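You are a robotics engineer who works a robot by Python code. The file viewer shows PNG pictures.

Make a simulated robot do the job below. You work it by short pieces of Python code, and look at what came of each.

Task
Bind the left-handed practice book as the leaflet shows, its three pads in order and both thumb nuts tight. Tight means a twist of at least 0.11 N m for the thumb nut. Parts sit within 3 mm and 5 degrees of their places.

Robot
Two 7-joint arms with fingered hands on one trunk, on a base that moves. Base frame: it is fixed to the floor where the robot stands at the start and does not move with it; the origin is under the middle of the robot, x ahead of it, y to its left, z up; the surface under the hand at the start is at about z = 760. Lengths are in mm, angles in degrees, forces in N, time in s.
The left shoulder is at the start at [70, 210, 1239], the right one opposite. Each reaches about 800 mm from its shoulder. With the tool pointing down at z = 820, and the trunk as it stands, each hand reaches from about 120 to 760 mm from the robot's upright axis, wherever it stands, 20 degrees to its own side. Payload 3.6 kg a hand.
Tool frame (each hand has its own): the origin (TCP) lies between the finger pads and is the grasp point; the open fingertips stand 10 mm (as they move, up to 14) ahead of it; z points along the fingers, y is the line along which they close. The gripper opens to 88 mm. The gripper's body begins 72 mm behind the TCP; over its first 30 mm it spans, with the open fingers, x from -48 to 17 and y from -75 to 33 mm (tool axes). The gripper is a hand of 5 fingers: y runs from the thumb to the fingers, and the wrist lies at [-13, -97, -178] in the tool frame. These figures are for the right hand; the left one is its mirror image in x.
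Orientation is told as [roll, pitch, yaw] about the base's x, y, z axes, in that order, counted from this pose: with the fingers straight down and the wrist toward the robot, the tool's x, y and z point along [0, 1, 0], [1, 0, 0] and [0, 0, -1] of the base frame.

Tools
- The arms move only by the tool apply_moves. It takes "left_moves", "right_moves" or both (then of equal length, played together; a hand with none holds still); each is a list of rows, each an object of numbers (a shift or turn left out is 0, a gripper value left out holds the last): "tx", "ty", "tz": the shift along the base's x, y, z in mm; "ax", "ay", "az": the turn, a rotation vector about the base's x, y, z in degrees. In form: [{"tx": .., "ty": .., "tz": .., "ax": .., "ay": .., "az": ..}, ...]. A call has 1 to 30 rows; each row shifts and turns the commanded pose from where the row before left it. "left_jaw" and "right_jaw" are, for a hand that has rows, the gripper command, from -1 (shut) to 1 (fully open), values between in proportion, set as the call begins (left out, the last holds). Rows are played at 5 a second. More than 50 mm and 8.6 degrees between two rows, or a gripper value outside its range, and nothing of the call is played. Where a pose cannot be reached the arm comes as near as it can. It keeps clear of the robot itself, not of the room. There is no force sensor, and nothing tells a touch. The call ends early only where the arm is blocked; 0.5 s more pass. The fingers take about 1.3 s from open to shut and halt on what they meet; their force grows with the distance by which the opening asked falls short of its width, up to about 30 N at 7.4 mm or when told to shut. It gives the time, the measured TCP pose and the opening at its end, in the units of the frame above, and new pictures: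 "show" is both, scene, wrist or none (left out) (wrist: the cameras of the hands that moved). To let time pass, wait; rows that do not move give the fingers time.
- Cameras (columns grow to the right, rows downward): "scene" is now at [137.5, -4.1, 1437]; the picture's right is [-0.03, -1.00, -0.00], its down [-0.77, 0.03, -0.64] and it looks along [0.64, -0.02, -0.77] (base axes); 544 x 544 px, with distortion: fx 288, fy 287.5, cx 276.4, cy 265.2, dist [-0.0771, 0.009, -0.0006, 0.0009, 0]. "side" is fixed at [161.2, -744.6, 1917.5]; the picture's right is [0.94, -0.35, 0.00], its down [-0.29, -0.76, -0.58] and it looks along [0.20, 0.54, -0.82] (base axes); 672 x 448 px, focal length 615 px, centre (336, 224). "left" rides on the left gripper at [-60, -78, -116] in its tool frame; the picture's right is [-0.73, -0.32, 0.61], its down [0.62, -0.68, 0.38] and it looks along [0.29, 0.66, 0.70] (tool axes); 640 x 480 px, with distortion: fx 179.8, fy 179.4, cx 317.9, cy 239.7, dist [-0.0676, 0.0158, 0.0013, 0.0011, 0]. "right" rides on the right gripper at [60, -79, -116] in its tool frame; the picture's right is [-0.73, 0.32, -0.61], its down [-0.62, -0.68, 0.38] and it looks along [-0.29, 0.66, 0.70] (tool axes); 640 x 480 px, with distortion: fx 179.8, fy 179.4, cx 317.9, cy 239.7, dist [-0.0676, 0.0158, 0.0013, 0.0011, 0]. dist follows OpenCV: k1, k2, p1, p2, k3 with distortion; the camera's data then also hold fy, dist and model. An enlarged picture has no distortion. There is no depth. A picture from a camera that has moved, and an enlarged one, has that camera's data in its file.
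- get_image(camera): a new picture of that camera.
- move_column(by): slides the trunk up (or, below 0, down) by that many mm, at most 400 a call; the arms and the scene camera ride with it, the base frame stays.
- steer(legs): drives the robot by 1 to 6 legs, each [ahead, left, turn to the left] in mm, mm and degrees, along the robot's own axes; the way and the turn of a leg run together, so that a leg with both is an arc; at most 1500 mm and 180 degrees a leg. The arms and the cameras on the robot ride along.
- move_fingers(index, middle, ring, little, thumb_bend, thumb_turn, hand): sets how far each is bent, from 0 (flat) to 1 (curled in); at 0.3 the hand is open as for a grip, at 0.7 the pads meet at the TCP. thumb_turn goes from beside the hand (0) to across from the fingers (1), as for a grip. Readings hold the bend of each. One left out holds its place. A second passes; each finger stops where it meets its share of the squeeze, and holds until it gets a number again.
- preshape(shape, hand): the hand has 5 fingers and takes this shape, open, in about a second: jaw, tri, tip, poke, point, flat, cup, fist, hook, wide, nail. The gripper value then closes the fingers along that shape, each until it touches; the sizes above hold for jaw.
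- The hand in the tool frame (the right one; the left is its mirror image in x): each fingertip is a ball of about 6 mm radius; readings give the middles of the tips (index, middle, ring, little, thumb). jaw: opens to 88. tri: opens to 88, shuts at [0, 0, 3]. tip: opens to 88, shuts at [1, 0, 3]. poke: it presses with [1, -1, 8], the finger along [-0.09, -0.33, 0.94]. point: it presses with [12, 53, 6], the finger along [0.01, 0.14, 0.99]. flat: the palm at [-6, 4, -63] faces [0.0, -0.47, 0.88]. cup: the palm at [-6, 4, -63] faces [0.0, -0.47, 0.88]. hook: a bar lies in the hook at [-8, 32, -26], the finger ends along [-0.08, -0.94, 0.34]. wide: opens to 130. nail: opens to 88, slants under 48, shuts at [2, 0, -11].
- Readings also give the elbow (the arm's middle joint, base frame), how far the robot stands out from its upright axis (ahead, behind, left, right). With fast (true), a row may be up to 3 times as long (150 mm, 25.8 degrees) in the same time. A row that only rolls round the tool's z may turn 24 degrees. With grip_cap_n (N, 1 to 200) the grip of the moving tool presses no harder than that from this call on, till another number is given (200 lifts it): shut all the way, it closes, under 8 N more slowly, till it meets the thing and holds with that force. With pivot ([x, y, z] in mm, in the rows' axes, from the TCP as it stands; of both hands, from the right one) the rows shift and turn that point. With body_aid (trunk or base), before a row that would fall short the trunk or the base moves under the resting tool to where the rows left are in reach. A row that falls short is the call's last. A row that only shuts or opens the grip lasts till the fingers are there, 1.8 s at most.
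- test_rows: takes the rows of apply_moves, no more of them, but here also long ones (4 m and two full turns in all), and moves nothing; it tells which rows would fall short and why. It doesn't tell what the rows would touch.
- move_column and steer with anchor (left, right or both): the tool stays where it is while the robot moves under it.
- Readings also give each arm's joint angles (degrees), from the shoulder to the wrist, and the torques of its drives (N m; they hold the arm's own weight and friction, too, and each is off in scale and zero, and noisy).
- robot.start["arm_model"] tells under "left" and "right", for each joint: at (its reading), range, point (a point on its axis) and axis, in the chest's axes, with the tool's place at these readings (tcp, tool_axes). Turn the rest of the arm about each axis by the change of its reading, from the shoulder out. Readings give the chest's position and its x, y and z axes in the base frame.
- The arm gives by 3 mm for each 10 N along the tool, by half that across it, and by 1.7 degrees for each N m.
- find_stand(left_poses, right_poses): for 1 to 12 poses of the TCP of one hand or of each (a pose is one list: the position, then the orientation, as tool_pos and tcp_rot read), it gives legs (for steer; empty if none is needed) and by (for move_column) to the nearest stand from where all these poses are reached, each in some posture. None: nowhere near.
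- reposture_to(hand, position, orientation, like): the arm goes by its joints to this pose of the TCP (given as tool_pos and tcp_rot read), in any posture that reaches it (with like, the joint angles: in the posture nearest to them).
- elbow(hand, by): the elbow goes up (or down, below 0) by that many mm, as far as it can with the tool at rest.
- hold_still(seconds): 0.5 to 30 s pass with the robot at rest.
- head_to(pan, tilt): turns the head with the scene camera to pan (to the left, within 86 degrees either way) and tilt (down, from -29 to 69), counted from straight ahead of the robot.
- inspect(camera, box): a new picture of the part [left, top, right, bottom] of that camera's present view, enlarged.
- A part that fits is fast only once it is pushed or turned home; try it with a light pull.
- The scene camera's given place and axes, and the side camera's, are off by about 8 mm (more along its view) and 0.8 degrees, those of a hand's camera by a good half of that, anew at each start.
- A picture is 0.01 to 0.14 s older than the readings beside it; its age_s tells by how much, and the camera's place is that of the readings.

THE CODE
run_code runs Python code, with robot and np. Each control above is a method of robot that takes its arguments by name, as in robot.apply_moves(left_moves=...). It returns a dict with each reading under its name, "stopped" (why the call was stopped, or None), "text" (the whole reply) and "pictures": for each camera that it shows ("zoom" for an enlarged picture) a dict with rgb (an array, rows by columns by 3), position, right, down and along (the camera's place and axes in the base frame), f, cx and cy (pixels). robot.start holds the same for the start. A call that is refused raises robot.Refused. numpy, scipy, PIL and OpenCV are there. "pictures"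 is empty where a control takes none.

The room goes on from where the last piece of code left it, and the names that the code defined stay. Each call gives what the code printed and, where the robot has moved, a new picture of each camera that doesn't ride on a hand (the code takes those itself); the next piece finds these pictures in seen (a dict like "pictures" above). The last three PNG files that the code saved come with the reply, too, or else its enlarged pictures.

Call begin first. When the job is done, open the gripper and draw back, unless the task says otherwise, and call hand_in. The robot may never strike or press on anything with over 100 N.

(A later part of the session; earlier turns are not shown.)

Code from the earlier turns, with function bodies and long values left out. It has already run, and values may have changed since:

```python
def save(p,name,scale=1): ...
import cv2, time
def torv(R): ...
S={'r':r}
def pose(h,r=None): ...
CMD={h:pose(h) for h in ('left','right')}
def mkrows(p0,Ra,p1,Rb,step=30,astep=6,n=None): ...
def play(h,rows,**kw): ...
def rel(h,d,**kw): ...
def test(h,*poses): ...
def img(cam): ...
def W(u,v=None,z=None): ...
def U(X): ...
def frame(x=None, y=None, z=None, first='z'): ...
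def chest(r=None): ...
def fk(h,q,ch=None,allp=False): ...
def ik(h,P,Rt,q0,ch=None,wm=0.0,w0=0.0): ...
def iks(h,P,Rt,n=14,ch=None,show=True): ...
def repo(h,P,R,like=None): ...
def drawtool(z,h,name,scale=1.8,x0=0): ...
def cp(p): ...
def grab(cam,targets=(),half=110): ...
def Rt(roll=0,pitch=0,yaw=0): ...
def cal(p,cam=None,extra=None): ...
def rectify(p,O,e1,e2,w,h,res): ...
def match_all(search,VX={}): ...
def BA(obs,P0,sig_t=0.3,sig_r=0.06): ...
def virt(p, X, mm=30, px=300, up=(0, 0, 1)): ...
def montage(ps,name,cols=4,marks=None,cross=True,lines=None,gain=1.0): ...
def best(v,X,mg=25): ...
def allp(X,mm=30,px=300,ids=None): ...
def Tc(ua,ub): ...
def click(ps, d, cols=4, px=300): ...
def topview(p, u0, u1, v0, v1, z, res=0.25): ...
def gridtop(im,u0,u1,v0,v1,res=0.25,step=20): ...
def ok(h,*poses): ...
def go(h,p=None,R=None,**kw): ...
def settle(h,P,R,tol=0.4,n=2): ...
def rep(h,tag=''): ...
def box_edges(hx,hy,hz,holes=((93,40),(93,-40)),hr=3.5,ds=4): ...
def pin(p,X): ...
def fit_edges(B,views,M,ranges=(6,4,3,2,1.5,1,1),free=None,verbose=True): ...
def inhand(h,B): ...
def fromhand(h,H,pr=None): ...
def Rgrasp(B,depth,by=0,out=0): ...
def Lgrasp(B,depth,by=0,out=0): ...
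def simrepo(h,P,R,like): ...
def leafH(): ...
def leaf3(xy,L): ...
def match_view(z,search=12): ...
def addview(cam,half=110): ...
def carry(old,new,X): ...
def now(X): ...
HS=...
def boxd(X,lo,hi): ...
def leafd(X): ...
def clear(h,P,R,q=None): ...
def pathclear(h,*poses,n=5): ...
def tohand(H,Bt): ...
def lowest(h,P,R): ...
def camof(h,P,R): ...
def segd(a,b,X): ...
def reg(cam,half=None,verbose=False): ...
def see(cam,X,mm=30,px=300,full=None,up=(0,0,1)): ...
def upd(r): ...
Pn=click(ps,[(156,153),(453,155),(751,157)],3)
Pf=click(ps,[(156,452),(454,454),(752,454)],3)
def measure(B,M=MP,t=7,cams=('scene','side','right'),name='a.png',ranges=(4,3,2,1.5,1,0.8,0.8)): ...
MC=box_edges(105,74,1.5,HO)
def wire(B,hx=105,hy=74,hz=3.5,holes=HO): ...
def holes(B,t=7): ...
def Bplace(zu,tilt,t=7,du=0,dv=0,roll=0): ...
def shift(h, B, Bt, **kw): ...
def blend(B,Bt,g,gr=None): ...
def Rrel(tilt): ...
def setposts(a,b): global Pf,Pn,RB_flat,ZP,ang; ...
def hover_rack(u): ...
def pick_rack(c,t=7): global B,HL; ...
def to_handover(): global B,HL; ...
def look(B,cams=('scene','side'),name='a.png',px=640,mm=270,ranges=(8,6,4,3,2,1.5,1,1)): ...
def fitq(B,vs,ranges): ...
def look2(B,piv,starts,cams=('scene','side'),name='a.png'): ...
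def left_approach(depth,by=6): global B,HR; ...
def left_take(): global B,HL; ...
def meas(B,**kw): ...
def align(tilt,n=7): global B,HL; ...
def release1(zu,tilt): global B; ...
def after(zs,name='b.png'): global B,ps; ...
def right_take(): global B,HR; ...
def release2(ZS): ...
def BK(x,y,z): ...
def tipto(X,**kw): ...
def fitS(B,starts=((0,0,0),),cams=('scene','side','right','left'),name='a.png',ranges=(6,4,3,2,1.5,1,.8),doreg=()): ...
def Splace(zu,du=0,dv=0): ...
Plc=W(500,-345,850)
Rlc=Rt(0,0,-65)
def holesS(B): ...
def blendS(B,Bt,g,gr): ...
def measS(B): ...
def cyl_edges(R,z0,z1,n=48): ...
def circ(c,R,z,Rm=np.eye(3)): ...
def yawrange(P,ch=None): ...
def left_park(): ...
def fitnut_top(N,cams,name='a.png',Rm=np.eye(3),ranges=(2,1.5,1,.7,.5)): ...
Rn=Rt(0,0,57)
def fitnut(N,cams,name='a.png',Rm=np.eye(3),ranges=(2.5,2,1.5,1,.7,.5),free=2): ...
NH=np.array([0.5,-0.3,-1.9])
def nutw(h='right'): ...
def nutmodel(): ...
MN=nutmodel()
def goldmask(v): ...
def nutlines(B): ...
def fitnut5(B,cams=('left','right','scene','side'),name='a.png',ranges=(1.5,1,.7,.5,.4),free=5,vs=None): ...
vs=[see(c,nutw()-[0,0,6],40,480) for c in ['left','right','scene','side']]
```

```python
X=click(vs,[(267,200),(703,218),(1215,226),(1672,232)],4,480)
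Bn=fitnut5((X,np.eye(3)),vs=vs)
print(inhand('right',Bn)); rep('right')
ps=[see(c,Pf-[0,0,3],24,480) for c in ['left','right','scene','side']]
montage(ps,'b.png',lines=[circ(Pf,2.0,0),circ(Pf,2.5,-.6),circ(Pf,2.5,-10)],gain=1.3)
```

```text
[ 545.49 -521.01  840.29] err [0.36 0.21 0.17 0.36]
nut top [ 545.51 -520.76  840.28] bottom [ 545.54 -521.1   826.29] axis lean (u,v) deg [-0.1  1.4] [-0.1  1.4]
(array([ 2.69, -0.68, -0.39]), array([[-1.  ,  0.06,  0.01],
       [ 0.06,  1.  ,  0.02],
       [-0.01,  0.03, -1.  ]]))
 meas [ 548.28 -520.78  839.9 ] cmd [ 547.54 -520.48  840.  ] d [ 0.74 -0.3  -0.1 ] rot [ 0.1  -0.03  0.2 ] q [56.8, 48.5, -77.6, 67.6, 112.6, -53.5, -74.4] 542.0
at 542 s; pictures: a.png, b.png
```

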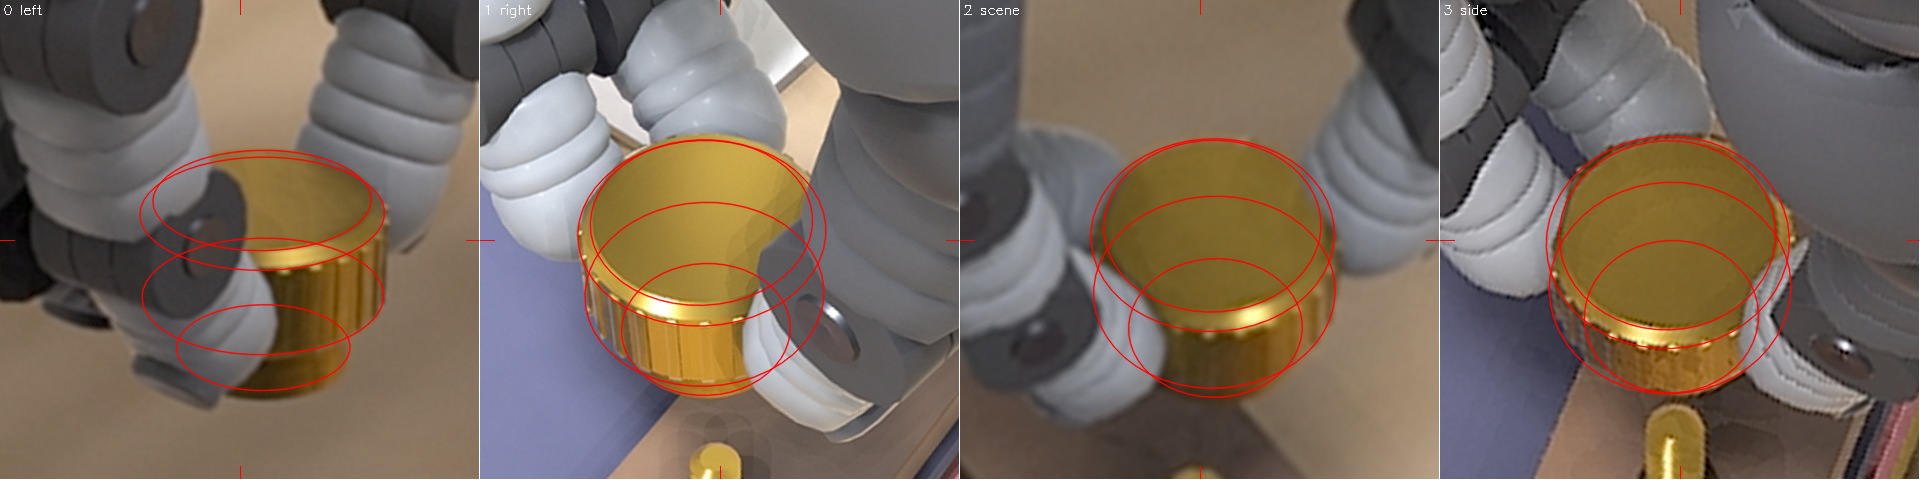

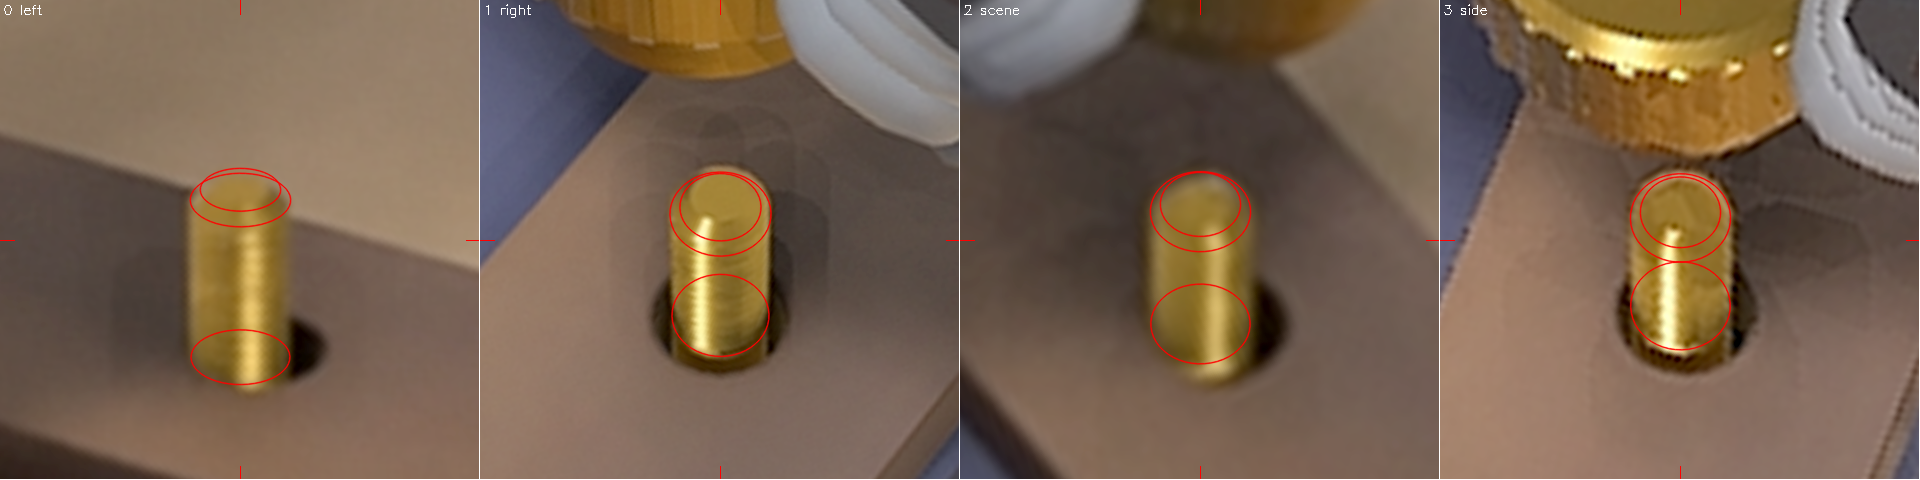

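```python
def sph(h,P,R):
    s=-1 if h=='left' else 1; sp=[(P+R@(np.array(c)*[s,1,1]),r,i) for i,(c,r) in enumerate(HS)]
    q,e,mg=ik(h,P,R,np.array(S['r'][h+'_joint angles']),wm=1,w0=0.05)
    el=fk(h,q,allp=True)[2][3]; w=sp[0][0]; sp+=[(w+(el-w)*t,45+15*t,'fa%.1f'%t) for t in (.25,.5,.75,1)]
    return sp
def hh(Pl,Rl,Pr,Rr):
    return min((round(np.linalg.norm(a-b)-r-s),str(i),str(j)) for a,r,i in sph('left',Pl,Rl) for b,s,j in sph('right',Pr,Rr))
Bc=Bplace(784,0,3); print('cover',U(Bc[0]),U((MC[0]@Bc[1].T+Bc[0])).min(0) if False else '', np.array([U(x) for x in MC[0]@Bc[1].T+Bc[0]]).min(0),np.array([U(x) for x in MC[0]@Bc[1].T+Bc[0]]).max(0))
for nm,(Pl,Rl) in dict(view=(Plc,Rlc),press=(W(490,-355,790),Rt(0,0,-65)),press2=(W(490,-355,790),Rt(0,0,-80))).items():
    for pn,P in [('f',Pf),('n',Pn)]:
        print(nm,pn,[(y,hh(Pl,Rl,np.r_[P[:2],812],Rt(0,0,y))) for y in (80,20,0,-20,-40)])
for P in (Pf,Pn):
    print([(y,{k:v for k,v in clear('right',np.r_[P[:2],807],Rt(0,0,y)).items() if v[0]<70 and k!='table'}) for y in (80,20,-20,-40)])
print(S['r']['text'])
```

```text
cover [ 501.03 -431.22  785.5 ]  [ 419.62 -541.3   784.  ] [ 582.45 -321.13  787.  ]
view f [(80, (100, '7', '3')), (20, (99, '3', '5')), (0, (61, '3', '5')), (-20, (26, '3', '5')), (-40, (9, '3', '5'))]
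view n [(80, (110, '8', '3')), (20, (121, '8', '3')), (0, (121, '3', '5')), (-20, (84, '3', '5')), (-40, (46, '3', '5'))]
press f [(80, (97, '7', '7')), (20, (105, '3', '5')), (0, (74, '3', '5')), (-20, (50, '2', '5')), (-40, (41, '2', '5'))]
press n [(80, (93, '3', '7')), (20, (112, '3', '3')), (0, (109, '5', '5')), (-20, (84, '2', '5')), (-40, (54, '2', '5'))]
press2 f [(80, (95, '7', '8')), (20, (101, '3', '5')), (0, (71, '3', '5')), (-20, (49, '2', '5')), (-40, (38, '2', '5'))]
press2 n [(80, (88, '7', '7')), (20, (108, '7', '8')), (0, (117, '7', '8')), (-20, (86, '3', '5')), (-40, (56, '2', '5'))]
[(80, {'leaf': (49, 10)}), (20, {'leaf': (56, 7)}), (-20, {}), (-40, {})]
[(80, {}), (20, {}), (-20, {}), (-40, {})]
time: 542.0
left_tool_pos: [559.8, -234.5, 850.1]
left_tcp_rot: [0.0, 0.1, -53.1]
left_grip_width: 0.0
left_shape: poke
left_bend: [0.71, 0.93, 0.95, 0.96, 1.0, 1.0]
left_fingertips: [[-1.9, 0.7, 3.0], [8.0, -3.0, -40.4], [21.2, -6.3, -45.8], [31.8, -7.2, -52.2], [-4.5, -2.5, -35.2]]
left_joint angles: [75.2, 13.3, -110.0, 81.5, 67.4, -29.0, 16.1]
left_joint torques: [13.54, -0.19, 4.94, 0.46, -0.12, 0.38, 0.14]
left_elbow: [362.3, 69.0, 1156.9]
right_tool_pos: [641.8, -399.9, 839.9]
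right_tcp_rot: [0.0, -0.1, 86.8]
right_grip_width: 11.7
right_shape: tri
right_bend: [0.64, 0.67, 1.0, 1.0, 0.63, 1.0]
right_fingertips: [[6.9, 11.6, 3.6], [-7.6, 10.3, 3.0], [-21.0, -4.5, -54.4], [-30.8, -3.6, -58.8], [0.6, -13.7, 2.8]]
right_joint angles: [56.8, 48.5, -77.6, 67.6, 112.6, -53.5, -74.4]
right_joint torques: [12.44, 3.75, 5.09, 0.84, 0.39, -0.01, 0.02]
right_elbow: [397.6, -613.7, 1125.2]
left joints allow a turn about the tool's z of: [0.0, -120.0]
trunk travel left (down, up): [-777.0, 163.0]
robot x, y, heading: [56.5, -256.7, 11.7]
stands out: [598.0, 267.0, 325.0, 490.0]
chest position: [60.6, -256.3, 1244.5]
chest axes: [[0.9791, 0.2036, -0.0032], [-0.2036, 0.9791, 0.0011], [0.0034, -0.0005, 1.0]]
head pan, tilt: [0.1, 50.0]
at 542 s; pictures: none, as the robot has not moved
```

```python
def regall(cs=('left','right','scene','side')):
    for c in cs: reg(c)
def meas(guess,name=None,cams=('left','right','scene','side'),ranges=(2.5,2,1.5,1,.7,.5),free=5):
    regall(cams); vs=[see(c,guess-[0,0,6],40,480) for c in cams]
    b=fit_edges((guess,np.eye(3)),vs,MN,ranges=ranges[:3],free=np.eye(6)[:3],verbose=False)
    b=fit_edges(b,vs,MN,ranges=ranges[3:],free=np.eye(6)[:free],verbose=False)
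    lean=np.degrees((b[1][:,2]@np.c_[W(1,0,0),W(0,1,0)])).round(1)
    if name: montage(vs,name,lines=nutlines(b),gain=1.3)
    return b,lean,vs
LOG=[]
p0=np.r_[Pf[:2],821.5]
allv=[]
for y in (75,45,15,-15,75):
    go('right',p0,Rt(0,0,y),step=10,astep=15 if np.linalg.norm(CMD['right'][0]-p0)<.01 else 6,quiet=True); upd(robot.hold_still(seconds=0.5))
    b,lean,vs=meas(p0+W(-1,0,0.3)); LOG.append((y,U(b[0]-p0),lean,U(pose('right')[0]-p0)))
    print(y,'nut-cmd',U(b[0]-p0),'lean',lean,'read-cmd',U(pose('right')[0]-p0),S['r']['right_joint angles'])
    montage(vs,'t.png',lines=nutlines(b),gain=1.3); allv.append(cv2.resize(cv2.imread('t.png')[...,::-1],None,fx=.7,fy=.7))
save(np.vstack(allv),'a.png')
```

```text
75 nut-cmd [-2.22  0.78  1.55] lean [0.9 2.3] read-cmd [-0.27  0.21  0.2 ] [55.0, 46.6, -77.0, 64.5, 112.9, -52.9, -76.9]
45 nut-cmd [-2.53  1.71  1.03] lean [-0.5  1.9] read-cmd [-0.55  0.37 -0.1 ] [56.0, 54.2, -84.9, 81.0, 91.3, -30.1, -28.4]
15 nut-cmd [-1.64  1.95  1.3 ] lean [1.1 2.2] read-cmd [-0.21  0.51  0.4 ] [52.9, 55.4, -83.3, 92.3, 41.2, -35.8, 42.1]
right no reg 3
-15 nut-cmd [-0.24  0.65 -0.06] lean [-1.1 -0. ] read-cmd [-0.06  0.27  0.6 ] [45.7, 50.0, -74.0, 95.9, 22.8, -60.4, 75.8]
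75 nut-cmd [-3.25  1.17  0.79] lean [-1.2  1.2] read-cmd [-0.51  0.06 -0.1 ] [56.7, 47.1, -79.9, 65.2, 114.8, -51.7, -76.7]
at 551 s; pictures: scene, side, t.png, a.png
```

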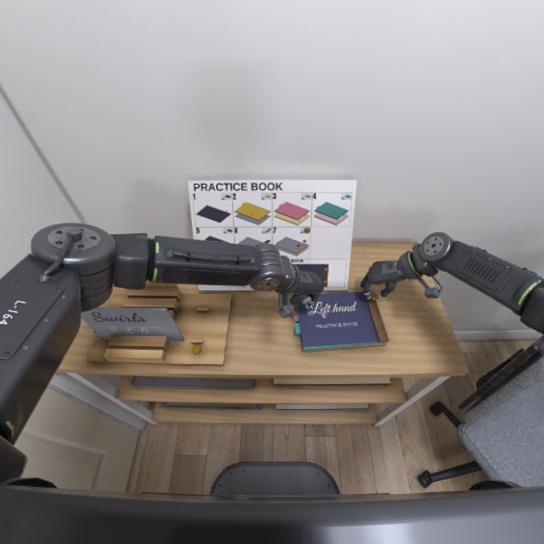

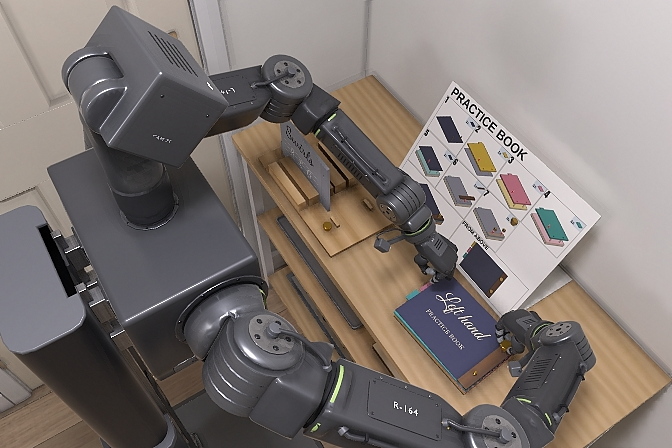

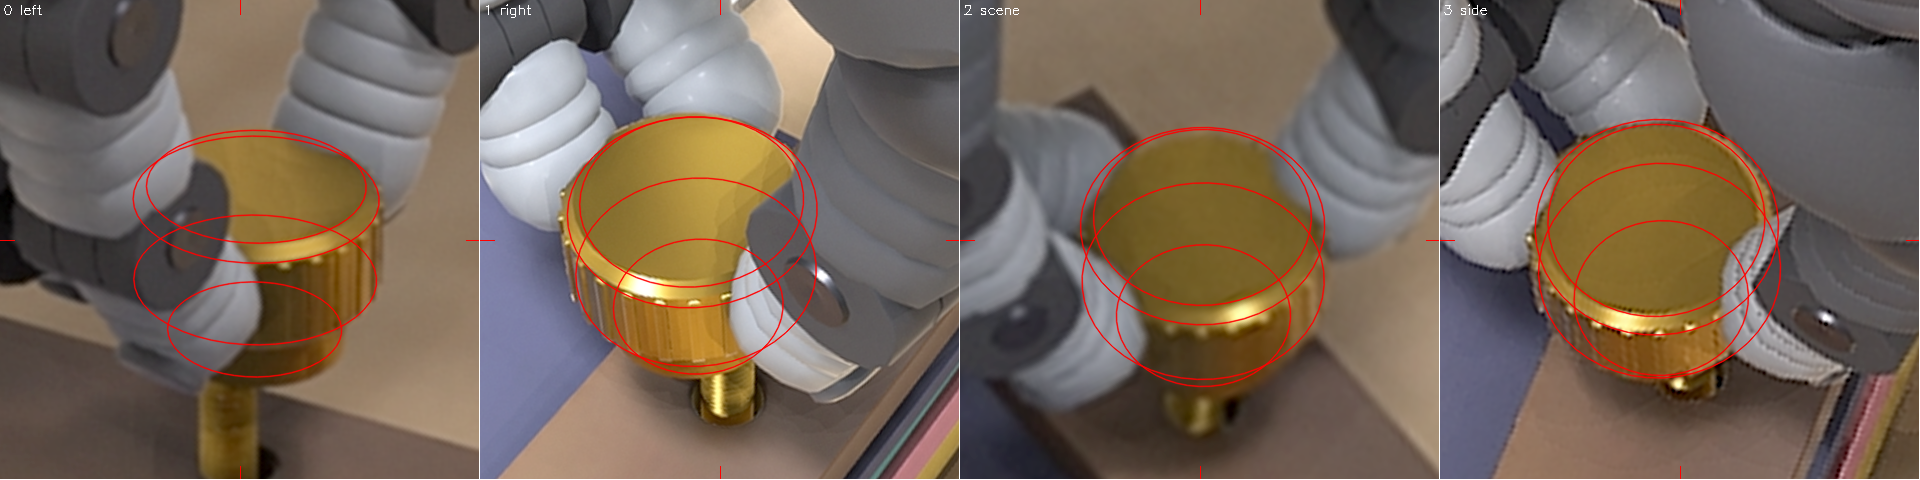

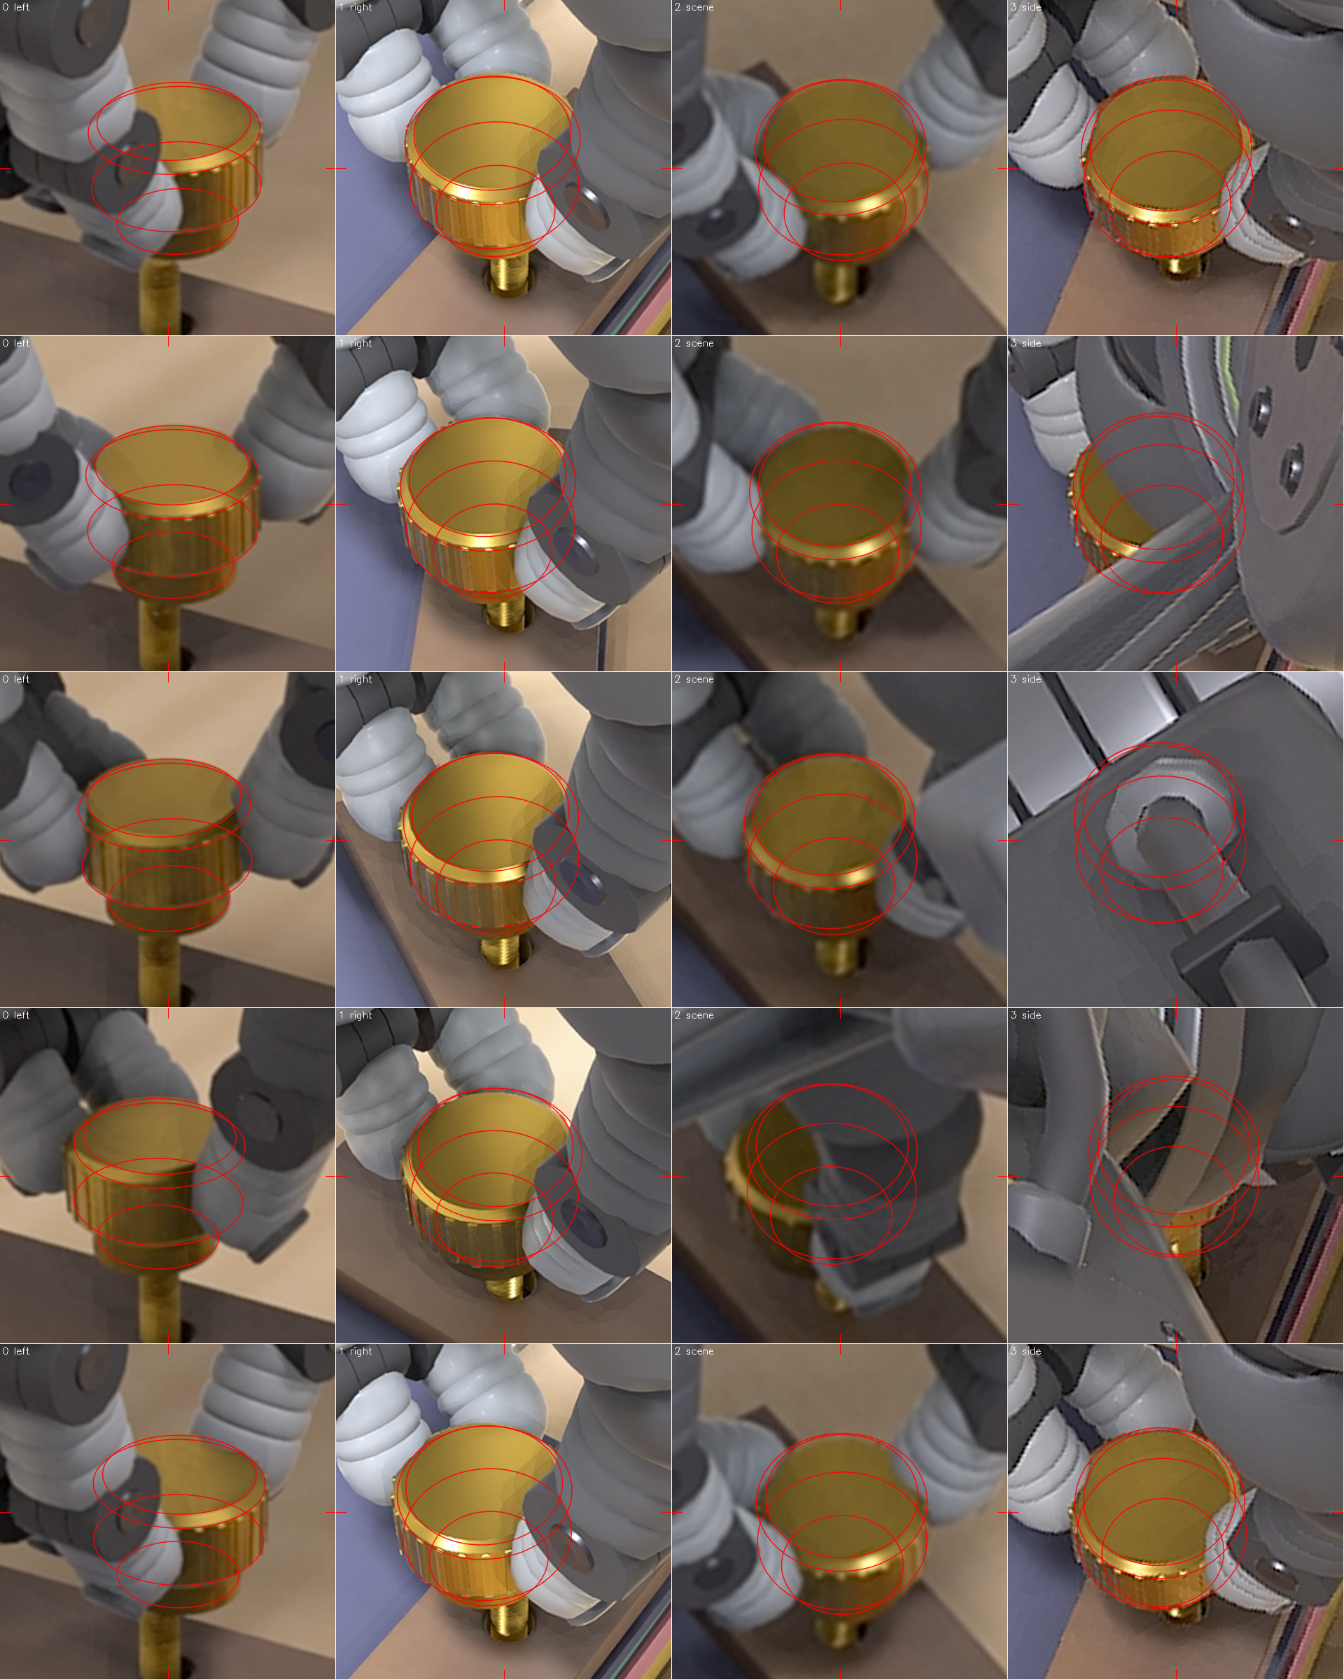

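```python
OFFY=np.array([[-15,0,2.3],[15,-1.6,2.0],[45,-2.5,1.7],[75,-2.7,0.9],[90,-2.7,0.6]])
def offy(y): return W(np.interp(y,OFFY[:,0],OFFY[:,1]),np.interp(y,OFFY[:,0],OFFY[:,2]),0)
def at(P,y,z): return np.r_[P[:2],z]-offy(y),Rt(0,0,y)
go('right',*at(Pf,75,817.0),step=3,quiet=True); upd(robot.hold_still(seconds=0.7)); rep('right')
b,lean,vs=meas(np.r_[Pf[:2],818.2],'a.png'); print(U(b[0]-Pf),'bottom',U(b[0]-14*b[1][:,2]-Pf),lean)
montage([see(c,Pf,30,480) for c in ['left','right','scene','side']],'b.png',gain=1.3)
```

```text
meas [ 549.75 -520.07  817.  ] cmd [ 550.24 -521.38  817.  ] d [-0.48  1.32  0.  ] rot [ 0.12  0.07 -0.1 ] q [56.4, 46.2, -79.5, 63.3, 115.1, -52.0, -77.8] 552.4
[-0.26  0.99 16.04] bottom [-0.49  0.98  2.05] [0.9 0. ]
at 552 s; pictures: scene, side, a.png, b.png
```

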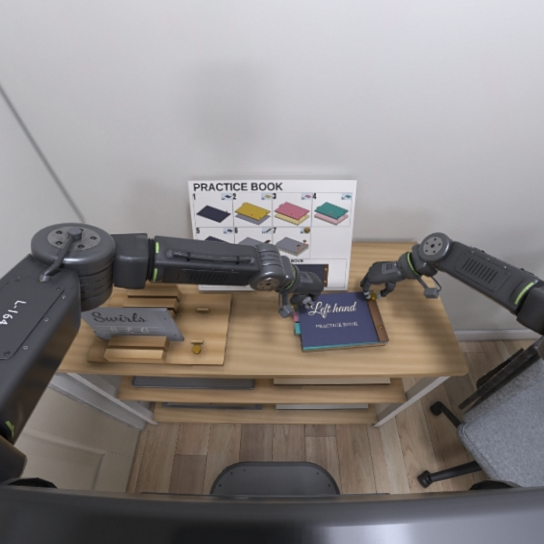

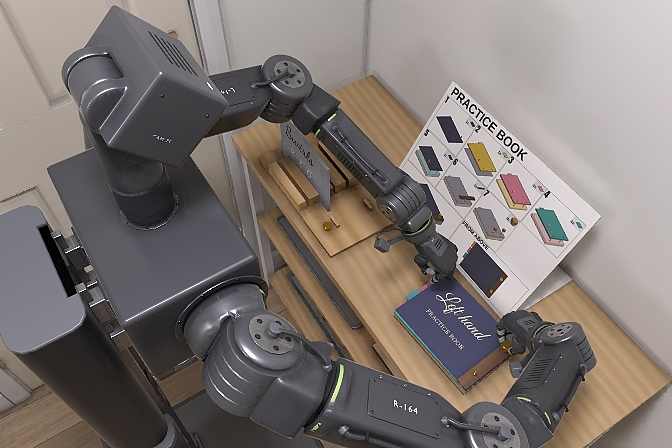

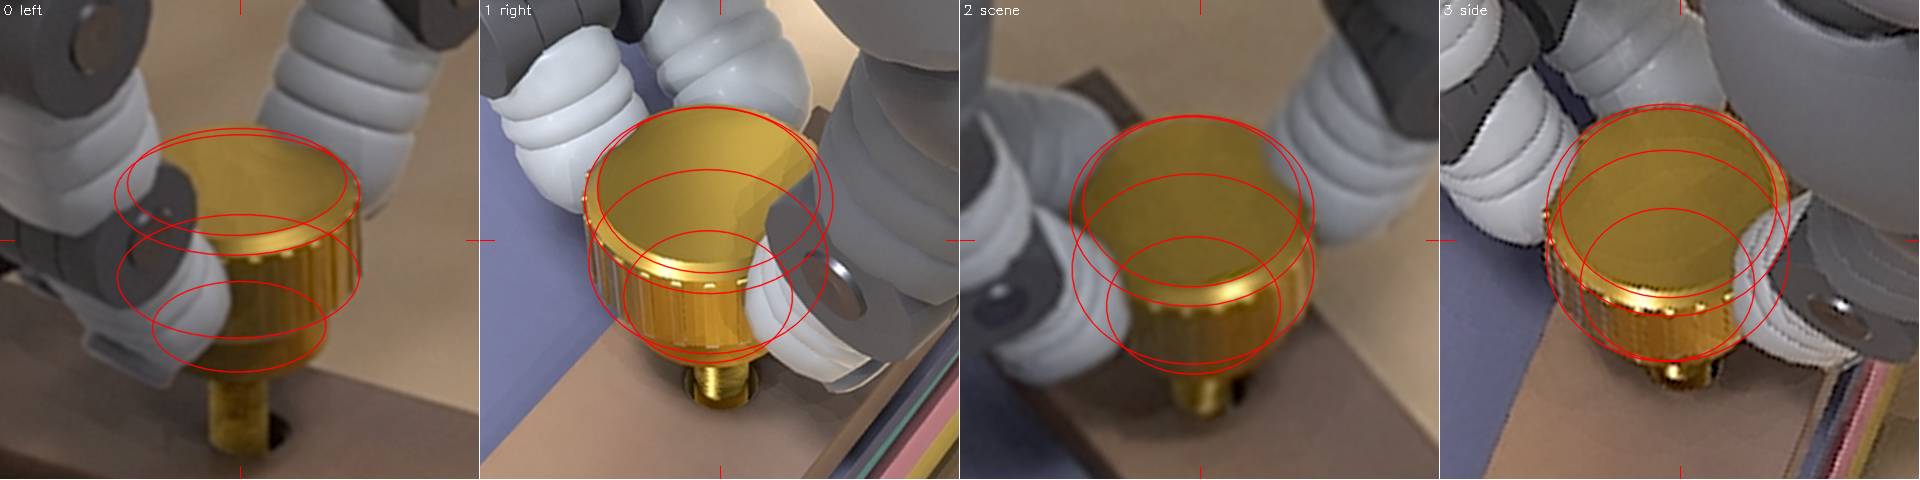

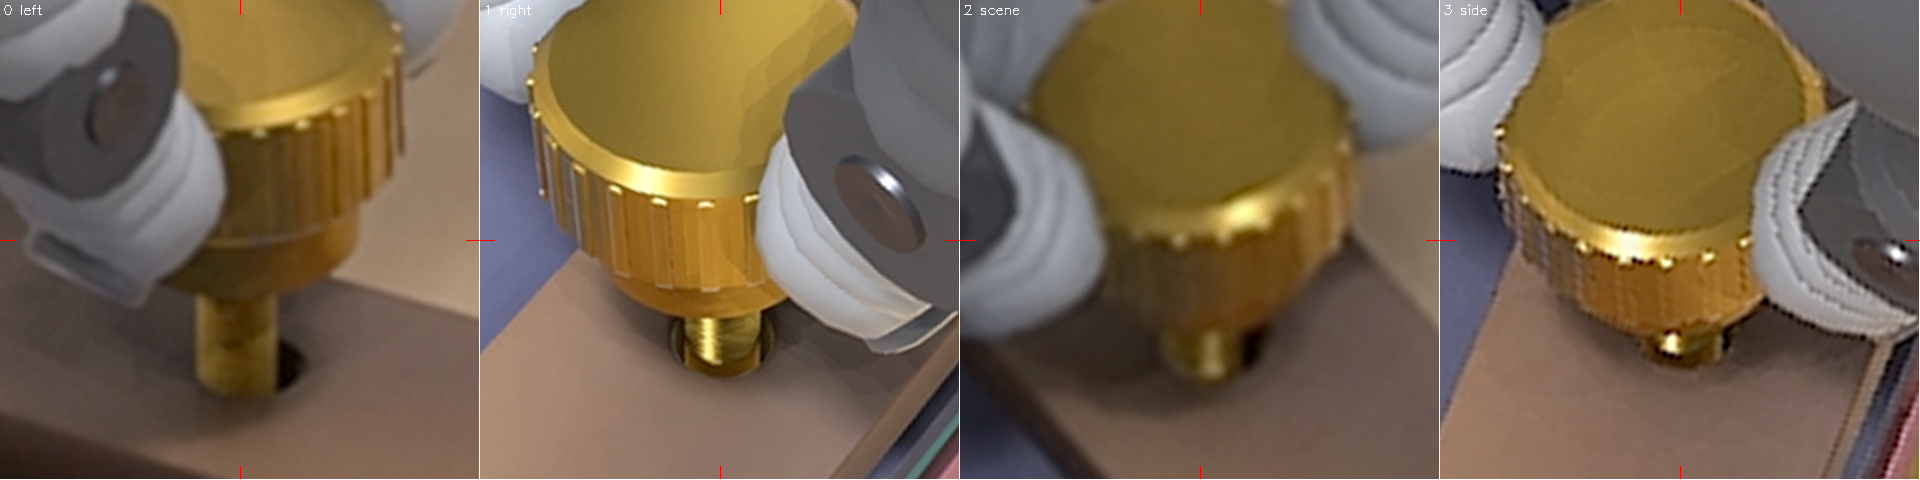

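```python
def stack(vl,name,sc=.7):
    out=[]
    for vs,b in vl:
        montage(vs,'t.png',lines=nutlines(b) if b is not None else None,gain=1.3); out.append(cv2.resize(cv2.imread('t.png')[...,::-1],None,fx=sc,fy=sc,interpolation=cv2.INTER_AREA))
    import os; os.remove('t.png'); save(np.vstack(out),name)
vl=[]
for d in (W(0.2,-0.9,-1.3),W(0,0,-2),W(0,0,-2)):
    rel('right',d,step=1,quiet=True); upd(robot.hold_still(seconds=0.5)); rep('right')
    b,lean,vs=meas(np.r_[Pf[:2],CMD['right'][0][2]+1.4],ranges=(1.5,1.2,1,.8,.6,.5)); print(U(b[0]-Pf),'bottom',U(b[0]-14*b[1][:,2]-Pf),lean,S['r']['right_joint torques'],S['r']['right_grip_width']); vl.append((vs,b))
stack(vl,'a.png')
```

```text
meas [ 549.57 -521.46  815.7 ] cmd [ 550.44 -522.28  815.7 ] d [-0.87  0.83  0.  ] rot [ 0.12  0.07 -0.1 ] q [56.2, 46.1, -79.4, 62.9, 115.2, -52.1, -78.2] 553.4
[ 0.17 -0.19 14.94] bottom [-0.11 -0.38  0.94] [1.1 0.8] [12.68, 3.96, 4.95, 1.02, 0.38, 0.04, 0.05] 12.6
 meas [ 550.69 -520.97  813.2 ] cmd [ 550.44 -522.28  813.7 ] d [ 0.25  1.31 -0.5 ] rot [ 0.12  0.07 -0.1 ] q [56.0, 45.8, -79.3, 62.4, 115.3, -52.1, -78.5] 554.5
[ 0.39 -0.07 12.83] bottom [ 0.04 -0.18 -1.16] [1.4 0.5] [12.55, 3.34, 5.02, 1.38, 0.37, 0.07, 0.03] 12.6
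 meas [ 550.33 -521.72  812.  ] cmd [ 550.44 -522.28  811.7 ] d [-0.1   0.57  0.3 ] rot [ 0.12  0.07 -0.1 ] q [55.8, 45.6, -79.2, 62.0, 115.4, -52.1, -78.9] 555.8
[ 0.24 -0.34 10.99] bottom [ 0.04 -0.34 -3.01] [0.8 0. ] [12.23, 4.26, 4.33, 0.58, 0.12, -0.01, 0.01] 11.3
at 556 s; pictures: scene, side, a.png
```

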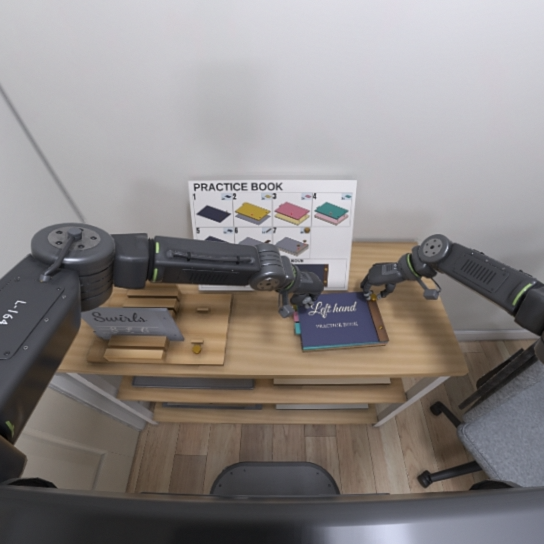

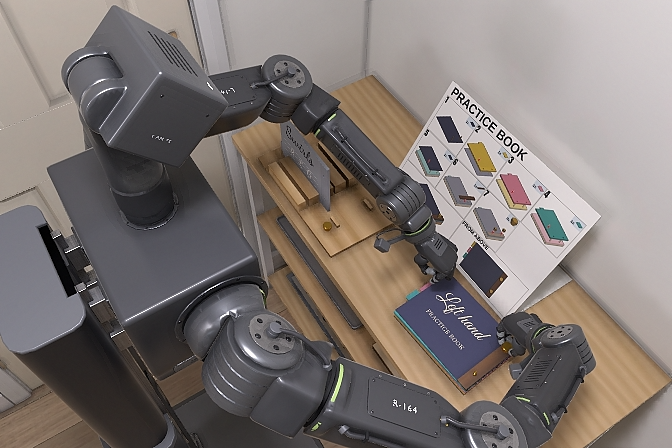

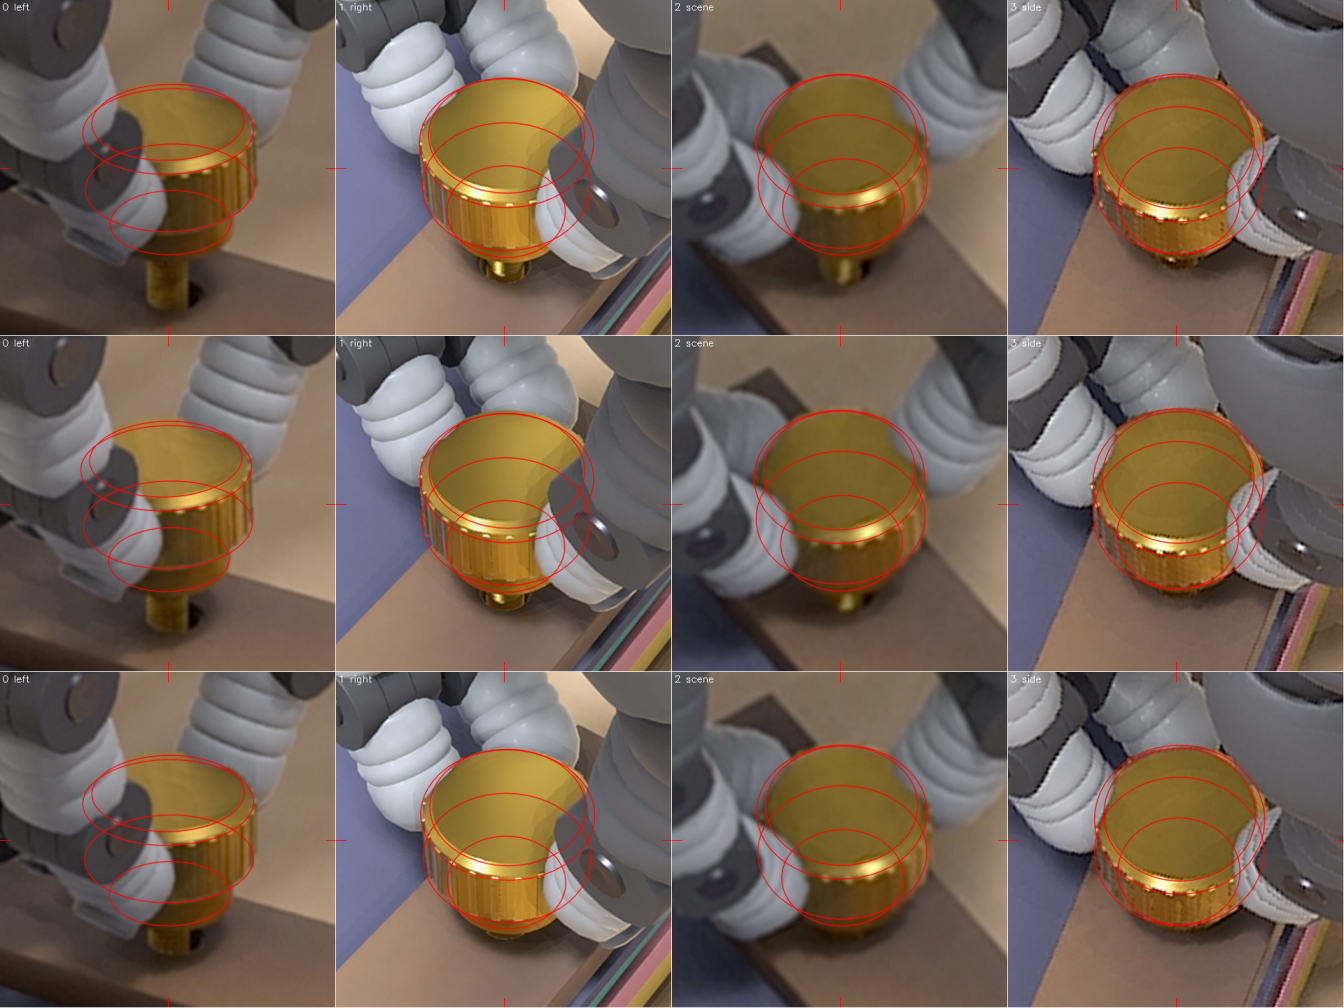

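```python
vl=[]
for d in (W(0,0,-1.3),W(0,0,-1.3)):
    rel('right',d,step=1,quiet=True); upd(robot.hold_still(seconds=0.5)); rep('right')
    b,lean,vs=meas(np.r_[Pf[:2],CMD['right'][0][2]+2],ranges=(1.5,1.2,1,.8,.6,.5)); print(U(b[0]-Pf),'bottom',U(b[0]-14*b[1][:,2]-Pf),lean,S['r']['right_joint torques'],S['r']['right_grip_width']); vl.append((vs,b))
stack(vl,'a.png')
```

```text
meas [ 549.53 -521.14  811.1 ] cmd [ 550.44 -522.28  810.4 ] d [-0.9   1.14  0.7 ] rot [ 0.12  0.07 -0.1 ] q [55.7, 45.5, -79.1, 61.8, 115.4, -52.0, -79.0] 556.8
[ 0.31 -0.19  9.7 ] bottom [ 0.15 -0.18 -4.3 ] [ 0.6 -0.1] [12.29, 4.32, 4.44, 0.73, 0.22, 0.07, 0.0] 11.6
 meas [ 550.26 -521.6   809.9 ] cmd [ 550.44 -522.28  809.1 ] d [-0.18  0.69  0.8 ] rot [ 0.12  0.07 -0.1 ] q [55.6, 45.3, -79.1, 61.5, 115.5, -52.0, -79.2] 557.7
[-0.05 -0.26  8.23] bottom [-0.17 -0.24 -5.77] [ 0.5 -0.1] [13.15, 4.03, 4.84, 0.97, 0.35, 0.03, 0.02] 11.6
at 558 s; pictures: scene, side, a.png
```

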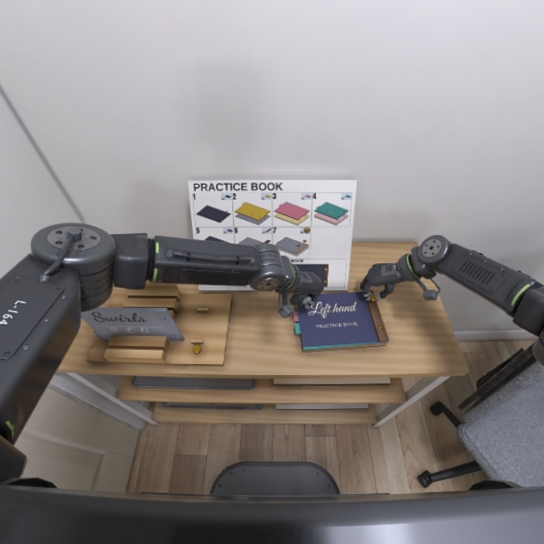

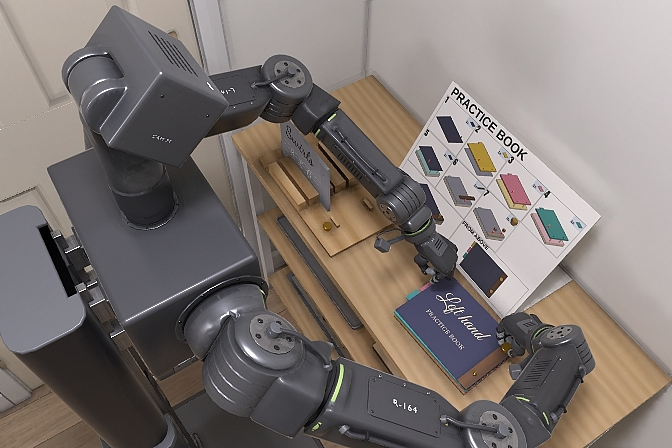

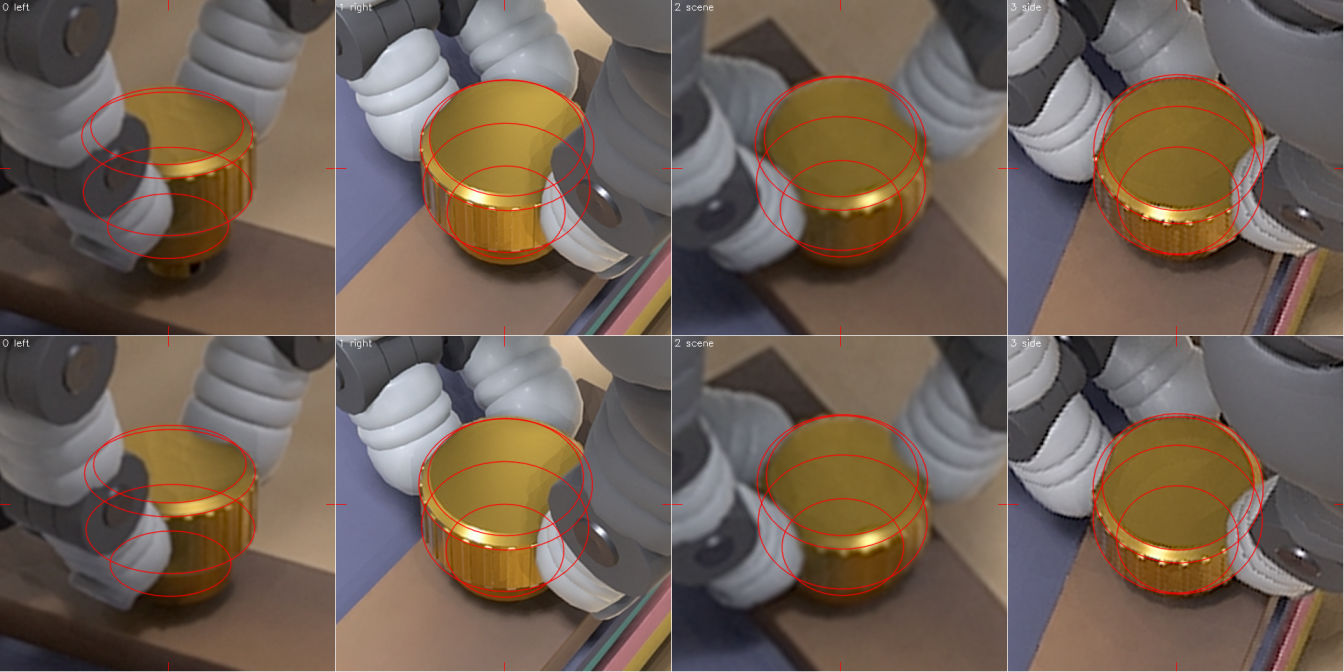

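```python
vl=[]
for d in (W(0,0,-1.2),W(0,0,-1.2),W(0,0,-1.2)):
    rel('right',d,step=1,quiet=True); upd(robot.hold_still(seconds=0.5)); rep('right')
    b,lean,vs=meas(np.r_[Pf[:2],b[0][2]-0.6],ranges=(1.5,1.2,1,.8,.6,.5)); print(U(b[0]-Pf),'top-cmd',round(b[0][2]-CMD['right'][0][2],2),lean,S['r']['right_joint torques'],S['r']['right_grip_width']); vl.append((vs,b))
    if b[0][2]-CMD['right'][0][2]>2.8: break
stack(vl,'a.png')
```

```text
meas [ 550.24 -521.7   809.3 ] cmd [ 550.44 -522.28  807.9 ] d [-0.2   0.59  1.4 ] rot [ 0.12  0.07 -0.2 ] q [55.5, 45.1, -79.0, 61.1, 115.5, -52.1, -79.4] 558.9
[ 0.05 -0.06  8.02] top-cmd 2.58 [1.1 0. ] [11.96, 3.69, 3.9, 0.95, 0.18, 0.16, 0.01] 11.7
 meas [ 549.51 -522.26  808.9 ] cmd [ 550.44 -522.28  806.7 ] d [-0.93  0.02  2.2 ] rot [ 0.12  0.07 -0.2 ] q [55.4, 45.1, -78.9, 61.2, 115.5, -52.0, -79.5] 559.9
[-0.07 -0.09  8.14] top-cmd 3.89 [0.8 0.4] [11.2, 3.64, 3.51, 0.23, -0.02, -0.11, -0.02] 12.0
at 560 s; pictures: scene, side, a.png
```

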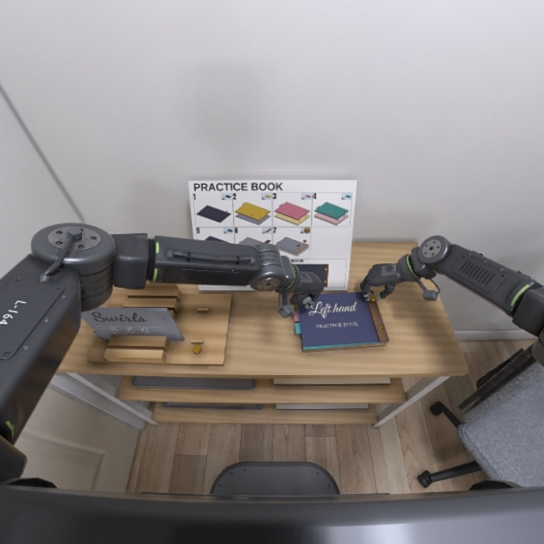

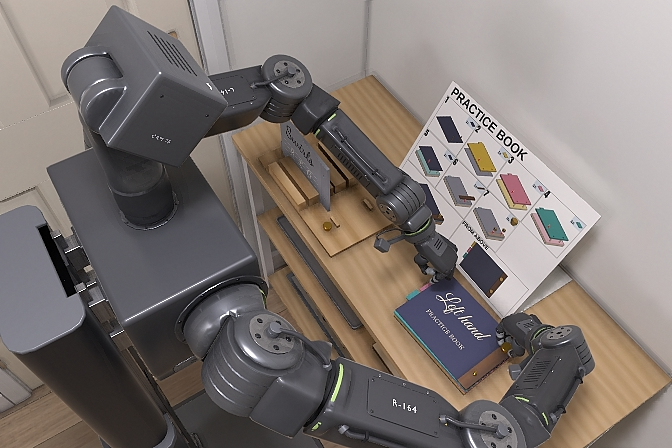

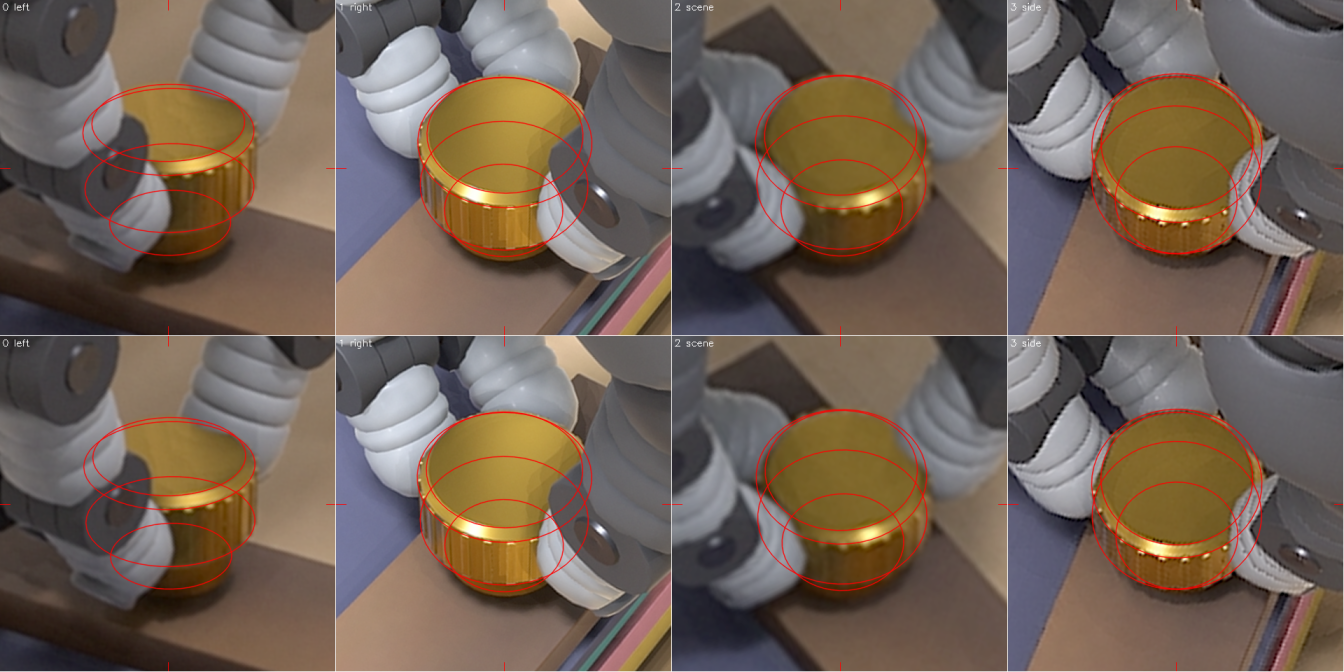

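```python
OFFY=np.array([[-15,0,2.3],[15,-1.6,2.0],[45,-2.5,1.8],[75,-2.8,1.6],[90,-2.8,1.3]])
def yawnow(h='right'):
    y=U(CMD[h][1][:,1]) if False else CMD[h][1][:,1]@np.c_[W(1,0,0),W(0,1,0)]; return np.degrees(np.arctan2(y[1],y[0]))
def turn(P,y1,z,da=7.5,**kw):
    y0=yawnow(); n=max(1,int(np.ceil(abs(y1-y0)/da-1e-6))); p,R=CMD['right']; z0=p[2]; rows=[]
    for k in range(1,n+1):
        p1,R1=at(P,y0+(y1-y0)*k/n,z0+(z-z0)*k/n); rows+=mkrows(p,R,p1,R1,n=1); p,R=p1,R1
    return play('right',rows,**kw)
def info(tag=''):
    r=S['r']; p,R=pose('right'); print(tag,'yaw %.1f'%yawnow(),'d',U(p-CMD['right'][0]).round(1),'rot',U(torv(R@CMD['right'][1].T)).round(2),'w',r['right_grip_width'],'tq',r['right_joint torques'],'t',r['time'])
vl=[]
for y in (45,15,-15):
    turn(Pf,y,807.0); upd(robot.hold_still(seconds=0.5)); info()
    cams=('left','right','scene') if y>0 else ('left','right')
    b,lean,vs=meas(np.r_[Pf[:2],b[0][2]-0.2],cams=cams,ranges=(1.5,1.2,1,.8,.6,.5),free=3); print(U(b[0]-Pf),lean)
    while len(vs)<3: vs.append(see('scene',b[0]-[0,0,6],40,480))
    vl.append((vs,b))
stack(vl,'a.png',.9)
```

```text
yaw 45.0 d [-0.6  0.6  1.1] rot [-0.07  0.35 -0.  ] w 12.3 tq [10.39, 3.36, 4.23, 1.4, 0.08, 0.18, 0.0] t 561.8
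[-0.01 -0.21  7.91] [0. 0.]
 yaw 15.0 d [-0.6  0.3  1.2] rot [ 0.12 -0.07  0.2 ] w 12.1 tq [10.39, 2.44, 4.77, 2.12, -0.01, 0.61, 0.06] t 563.7
[-0.81  0.58  7.89] [0. 0.]
 yaw -15.0 d [-1.6 -1.1  0.4] rot [0.27 0.24 0.1 ] w 12.1 tq [9.94, 3.32, 4.19, 2.99, -0.09, 0.19, 0.05] t 565.6
right no reg 2
[-0.05 -0.95  6.78] [0. 0.]
at 566 s; pictures: scene, side, a.png
```

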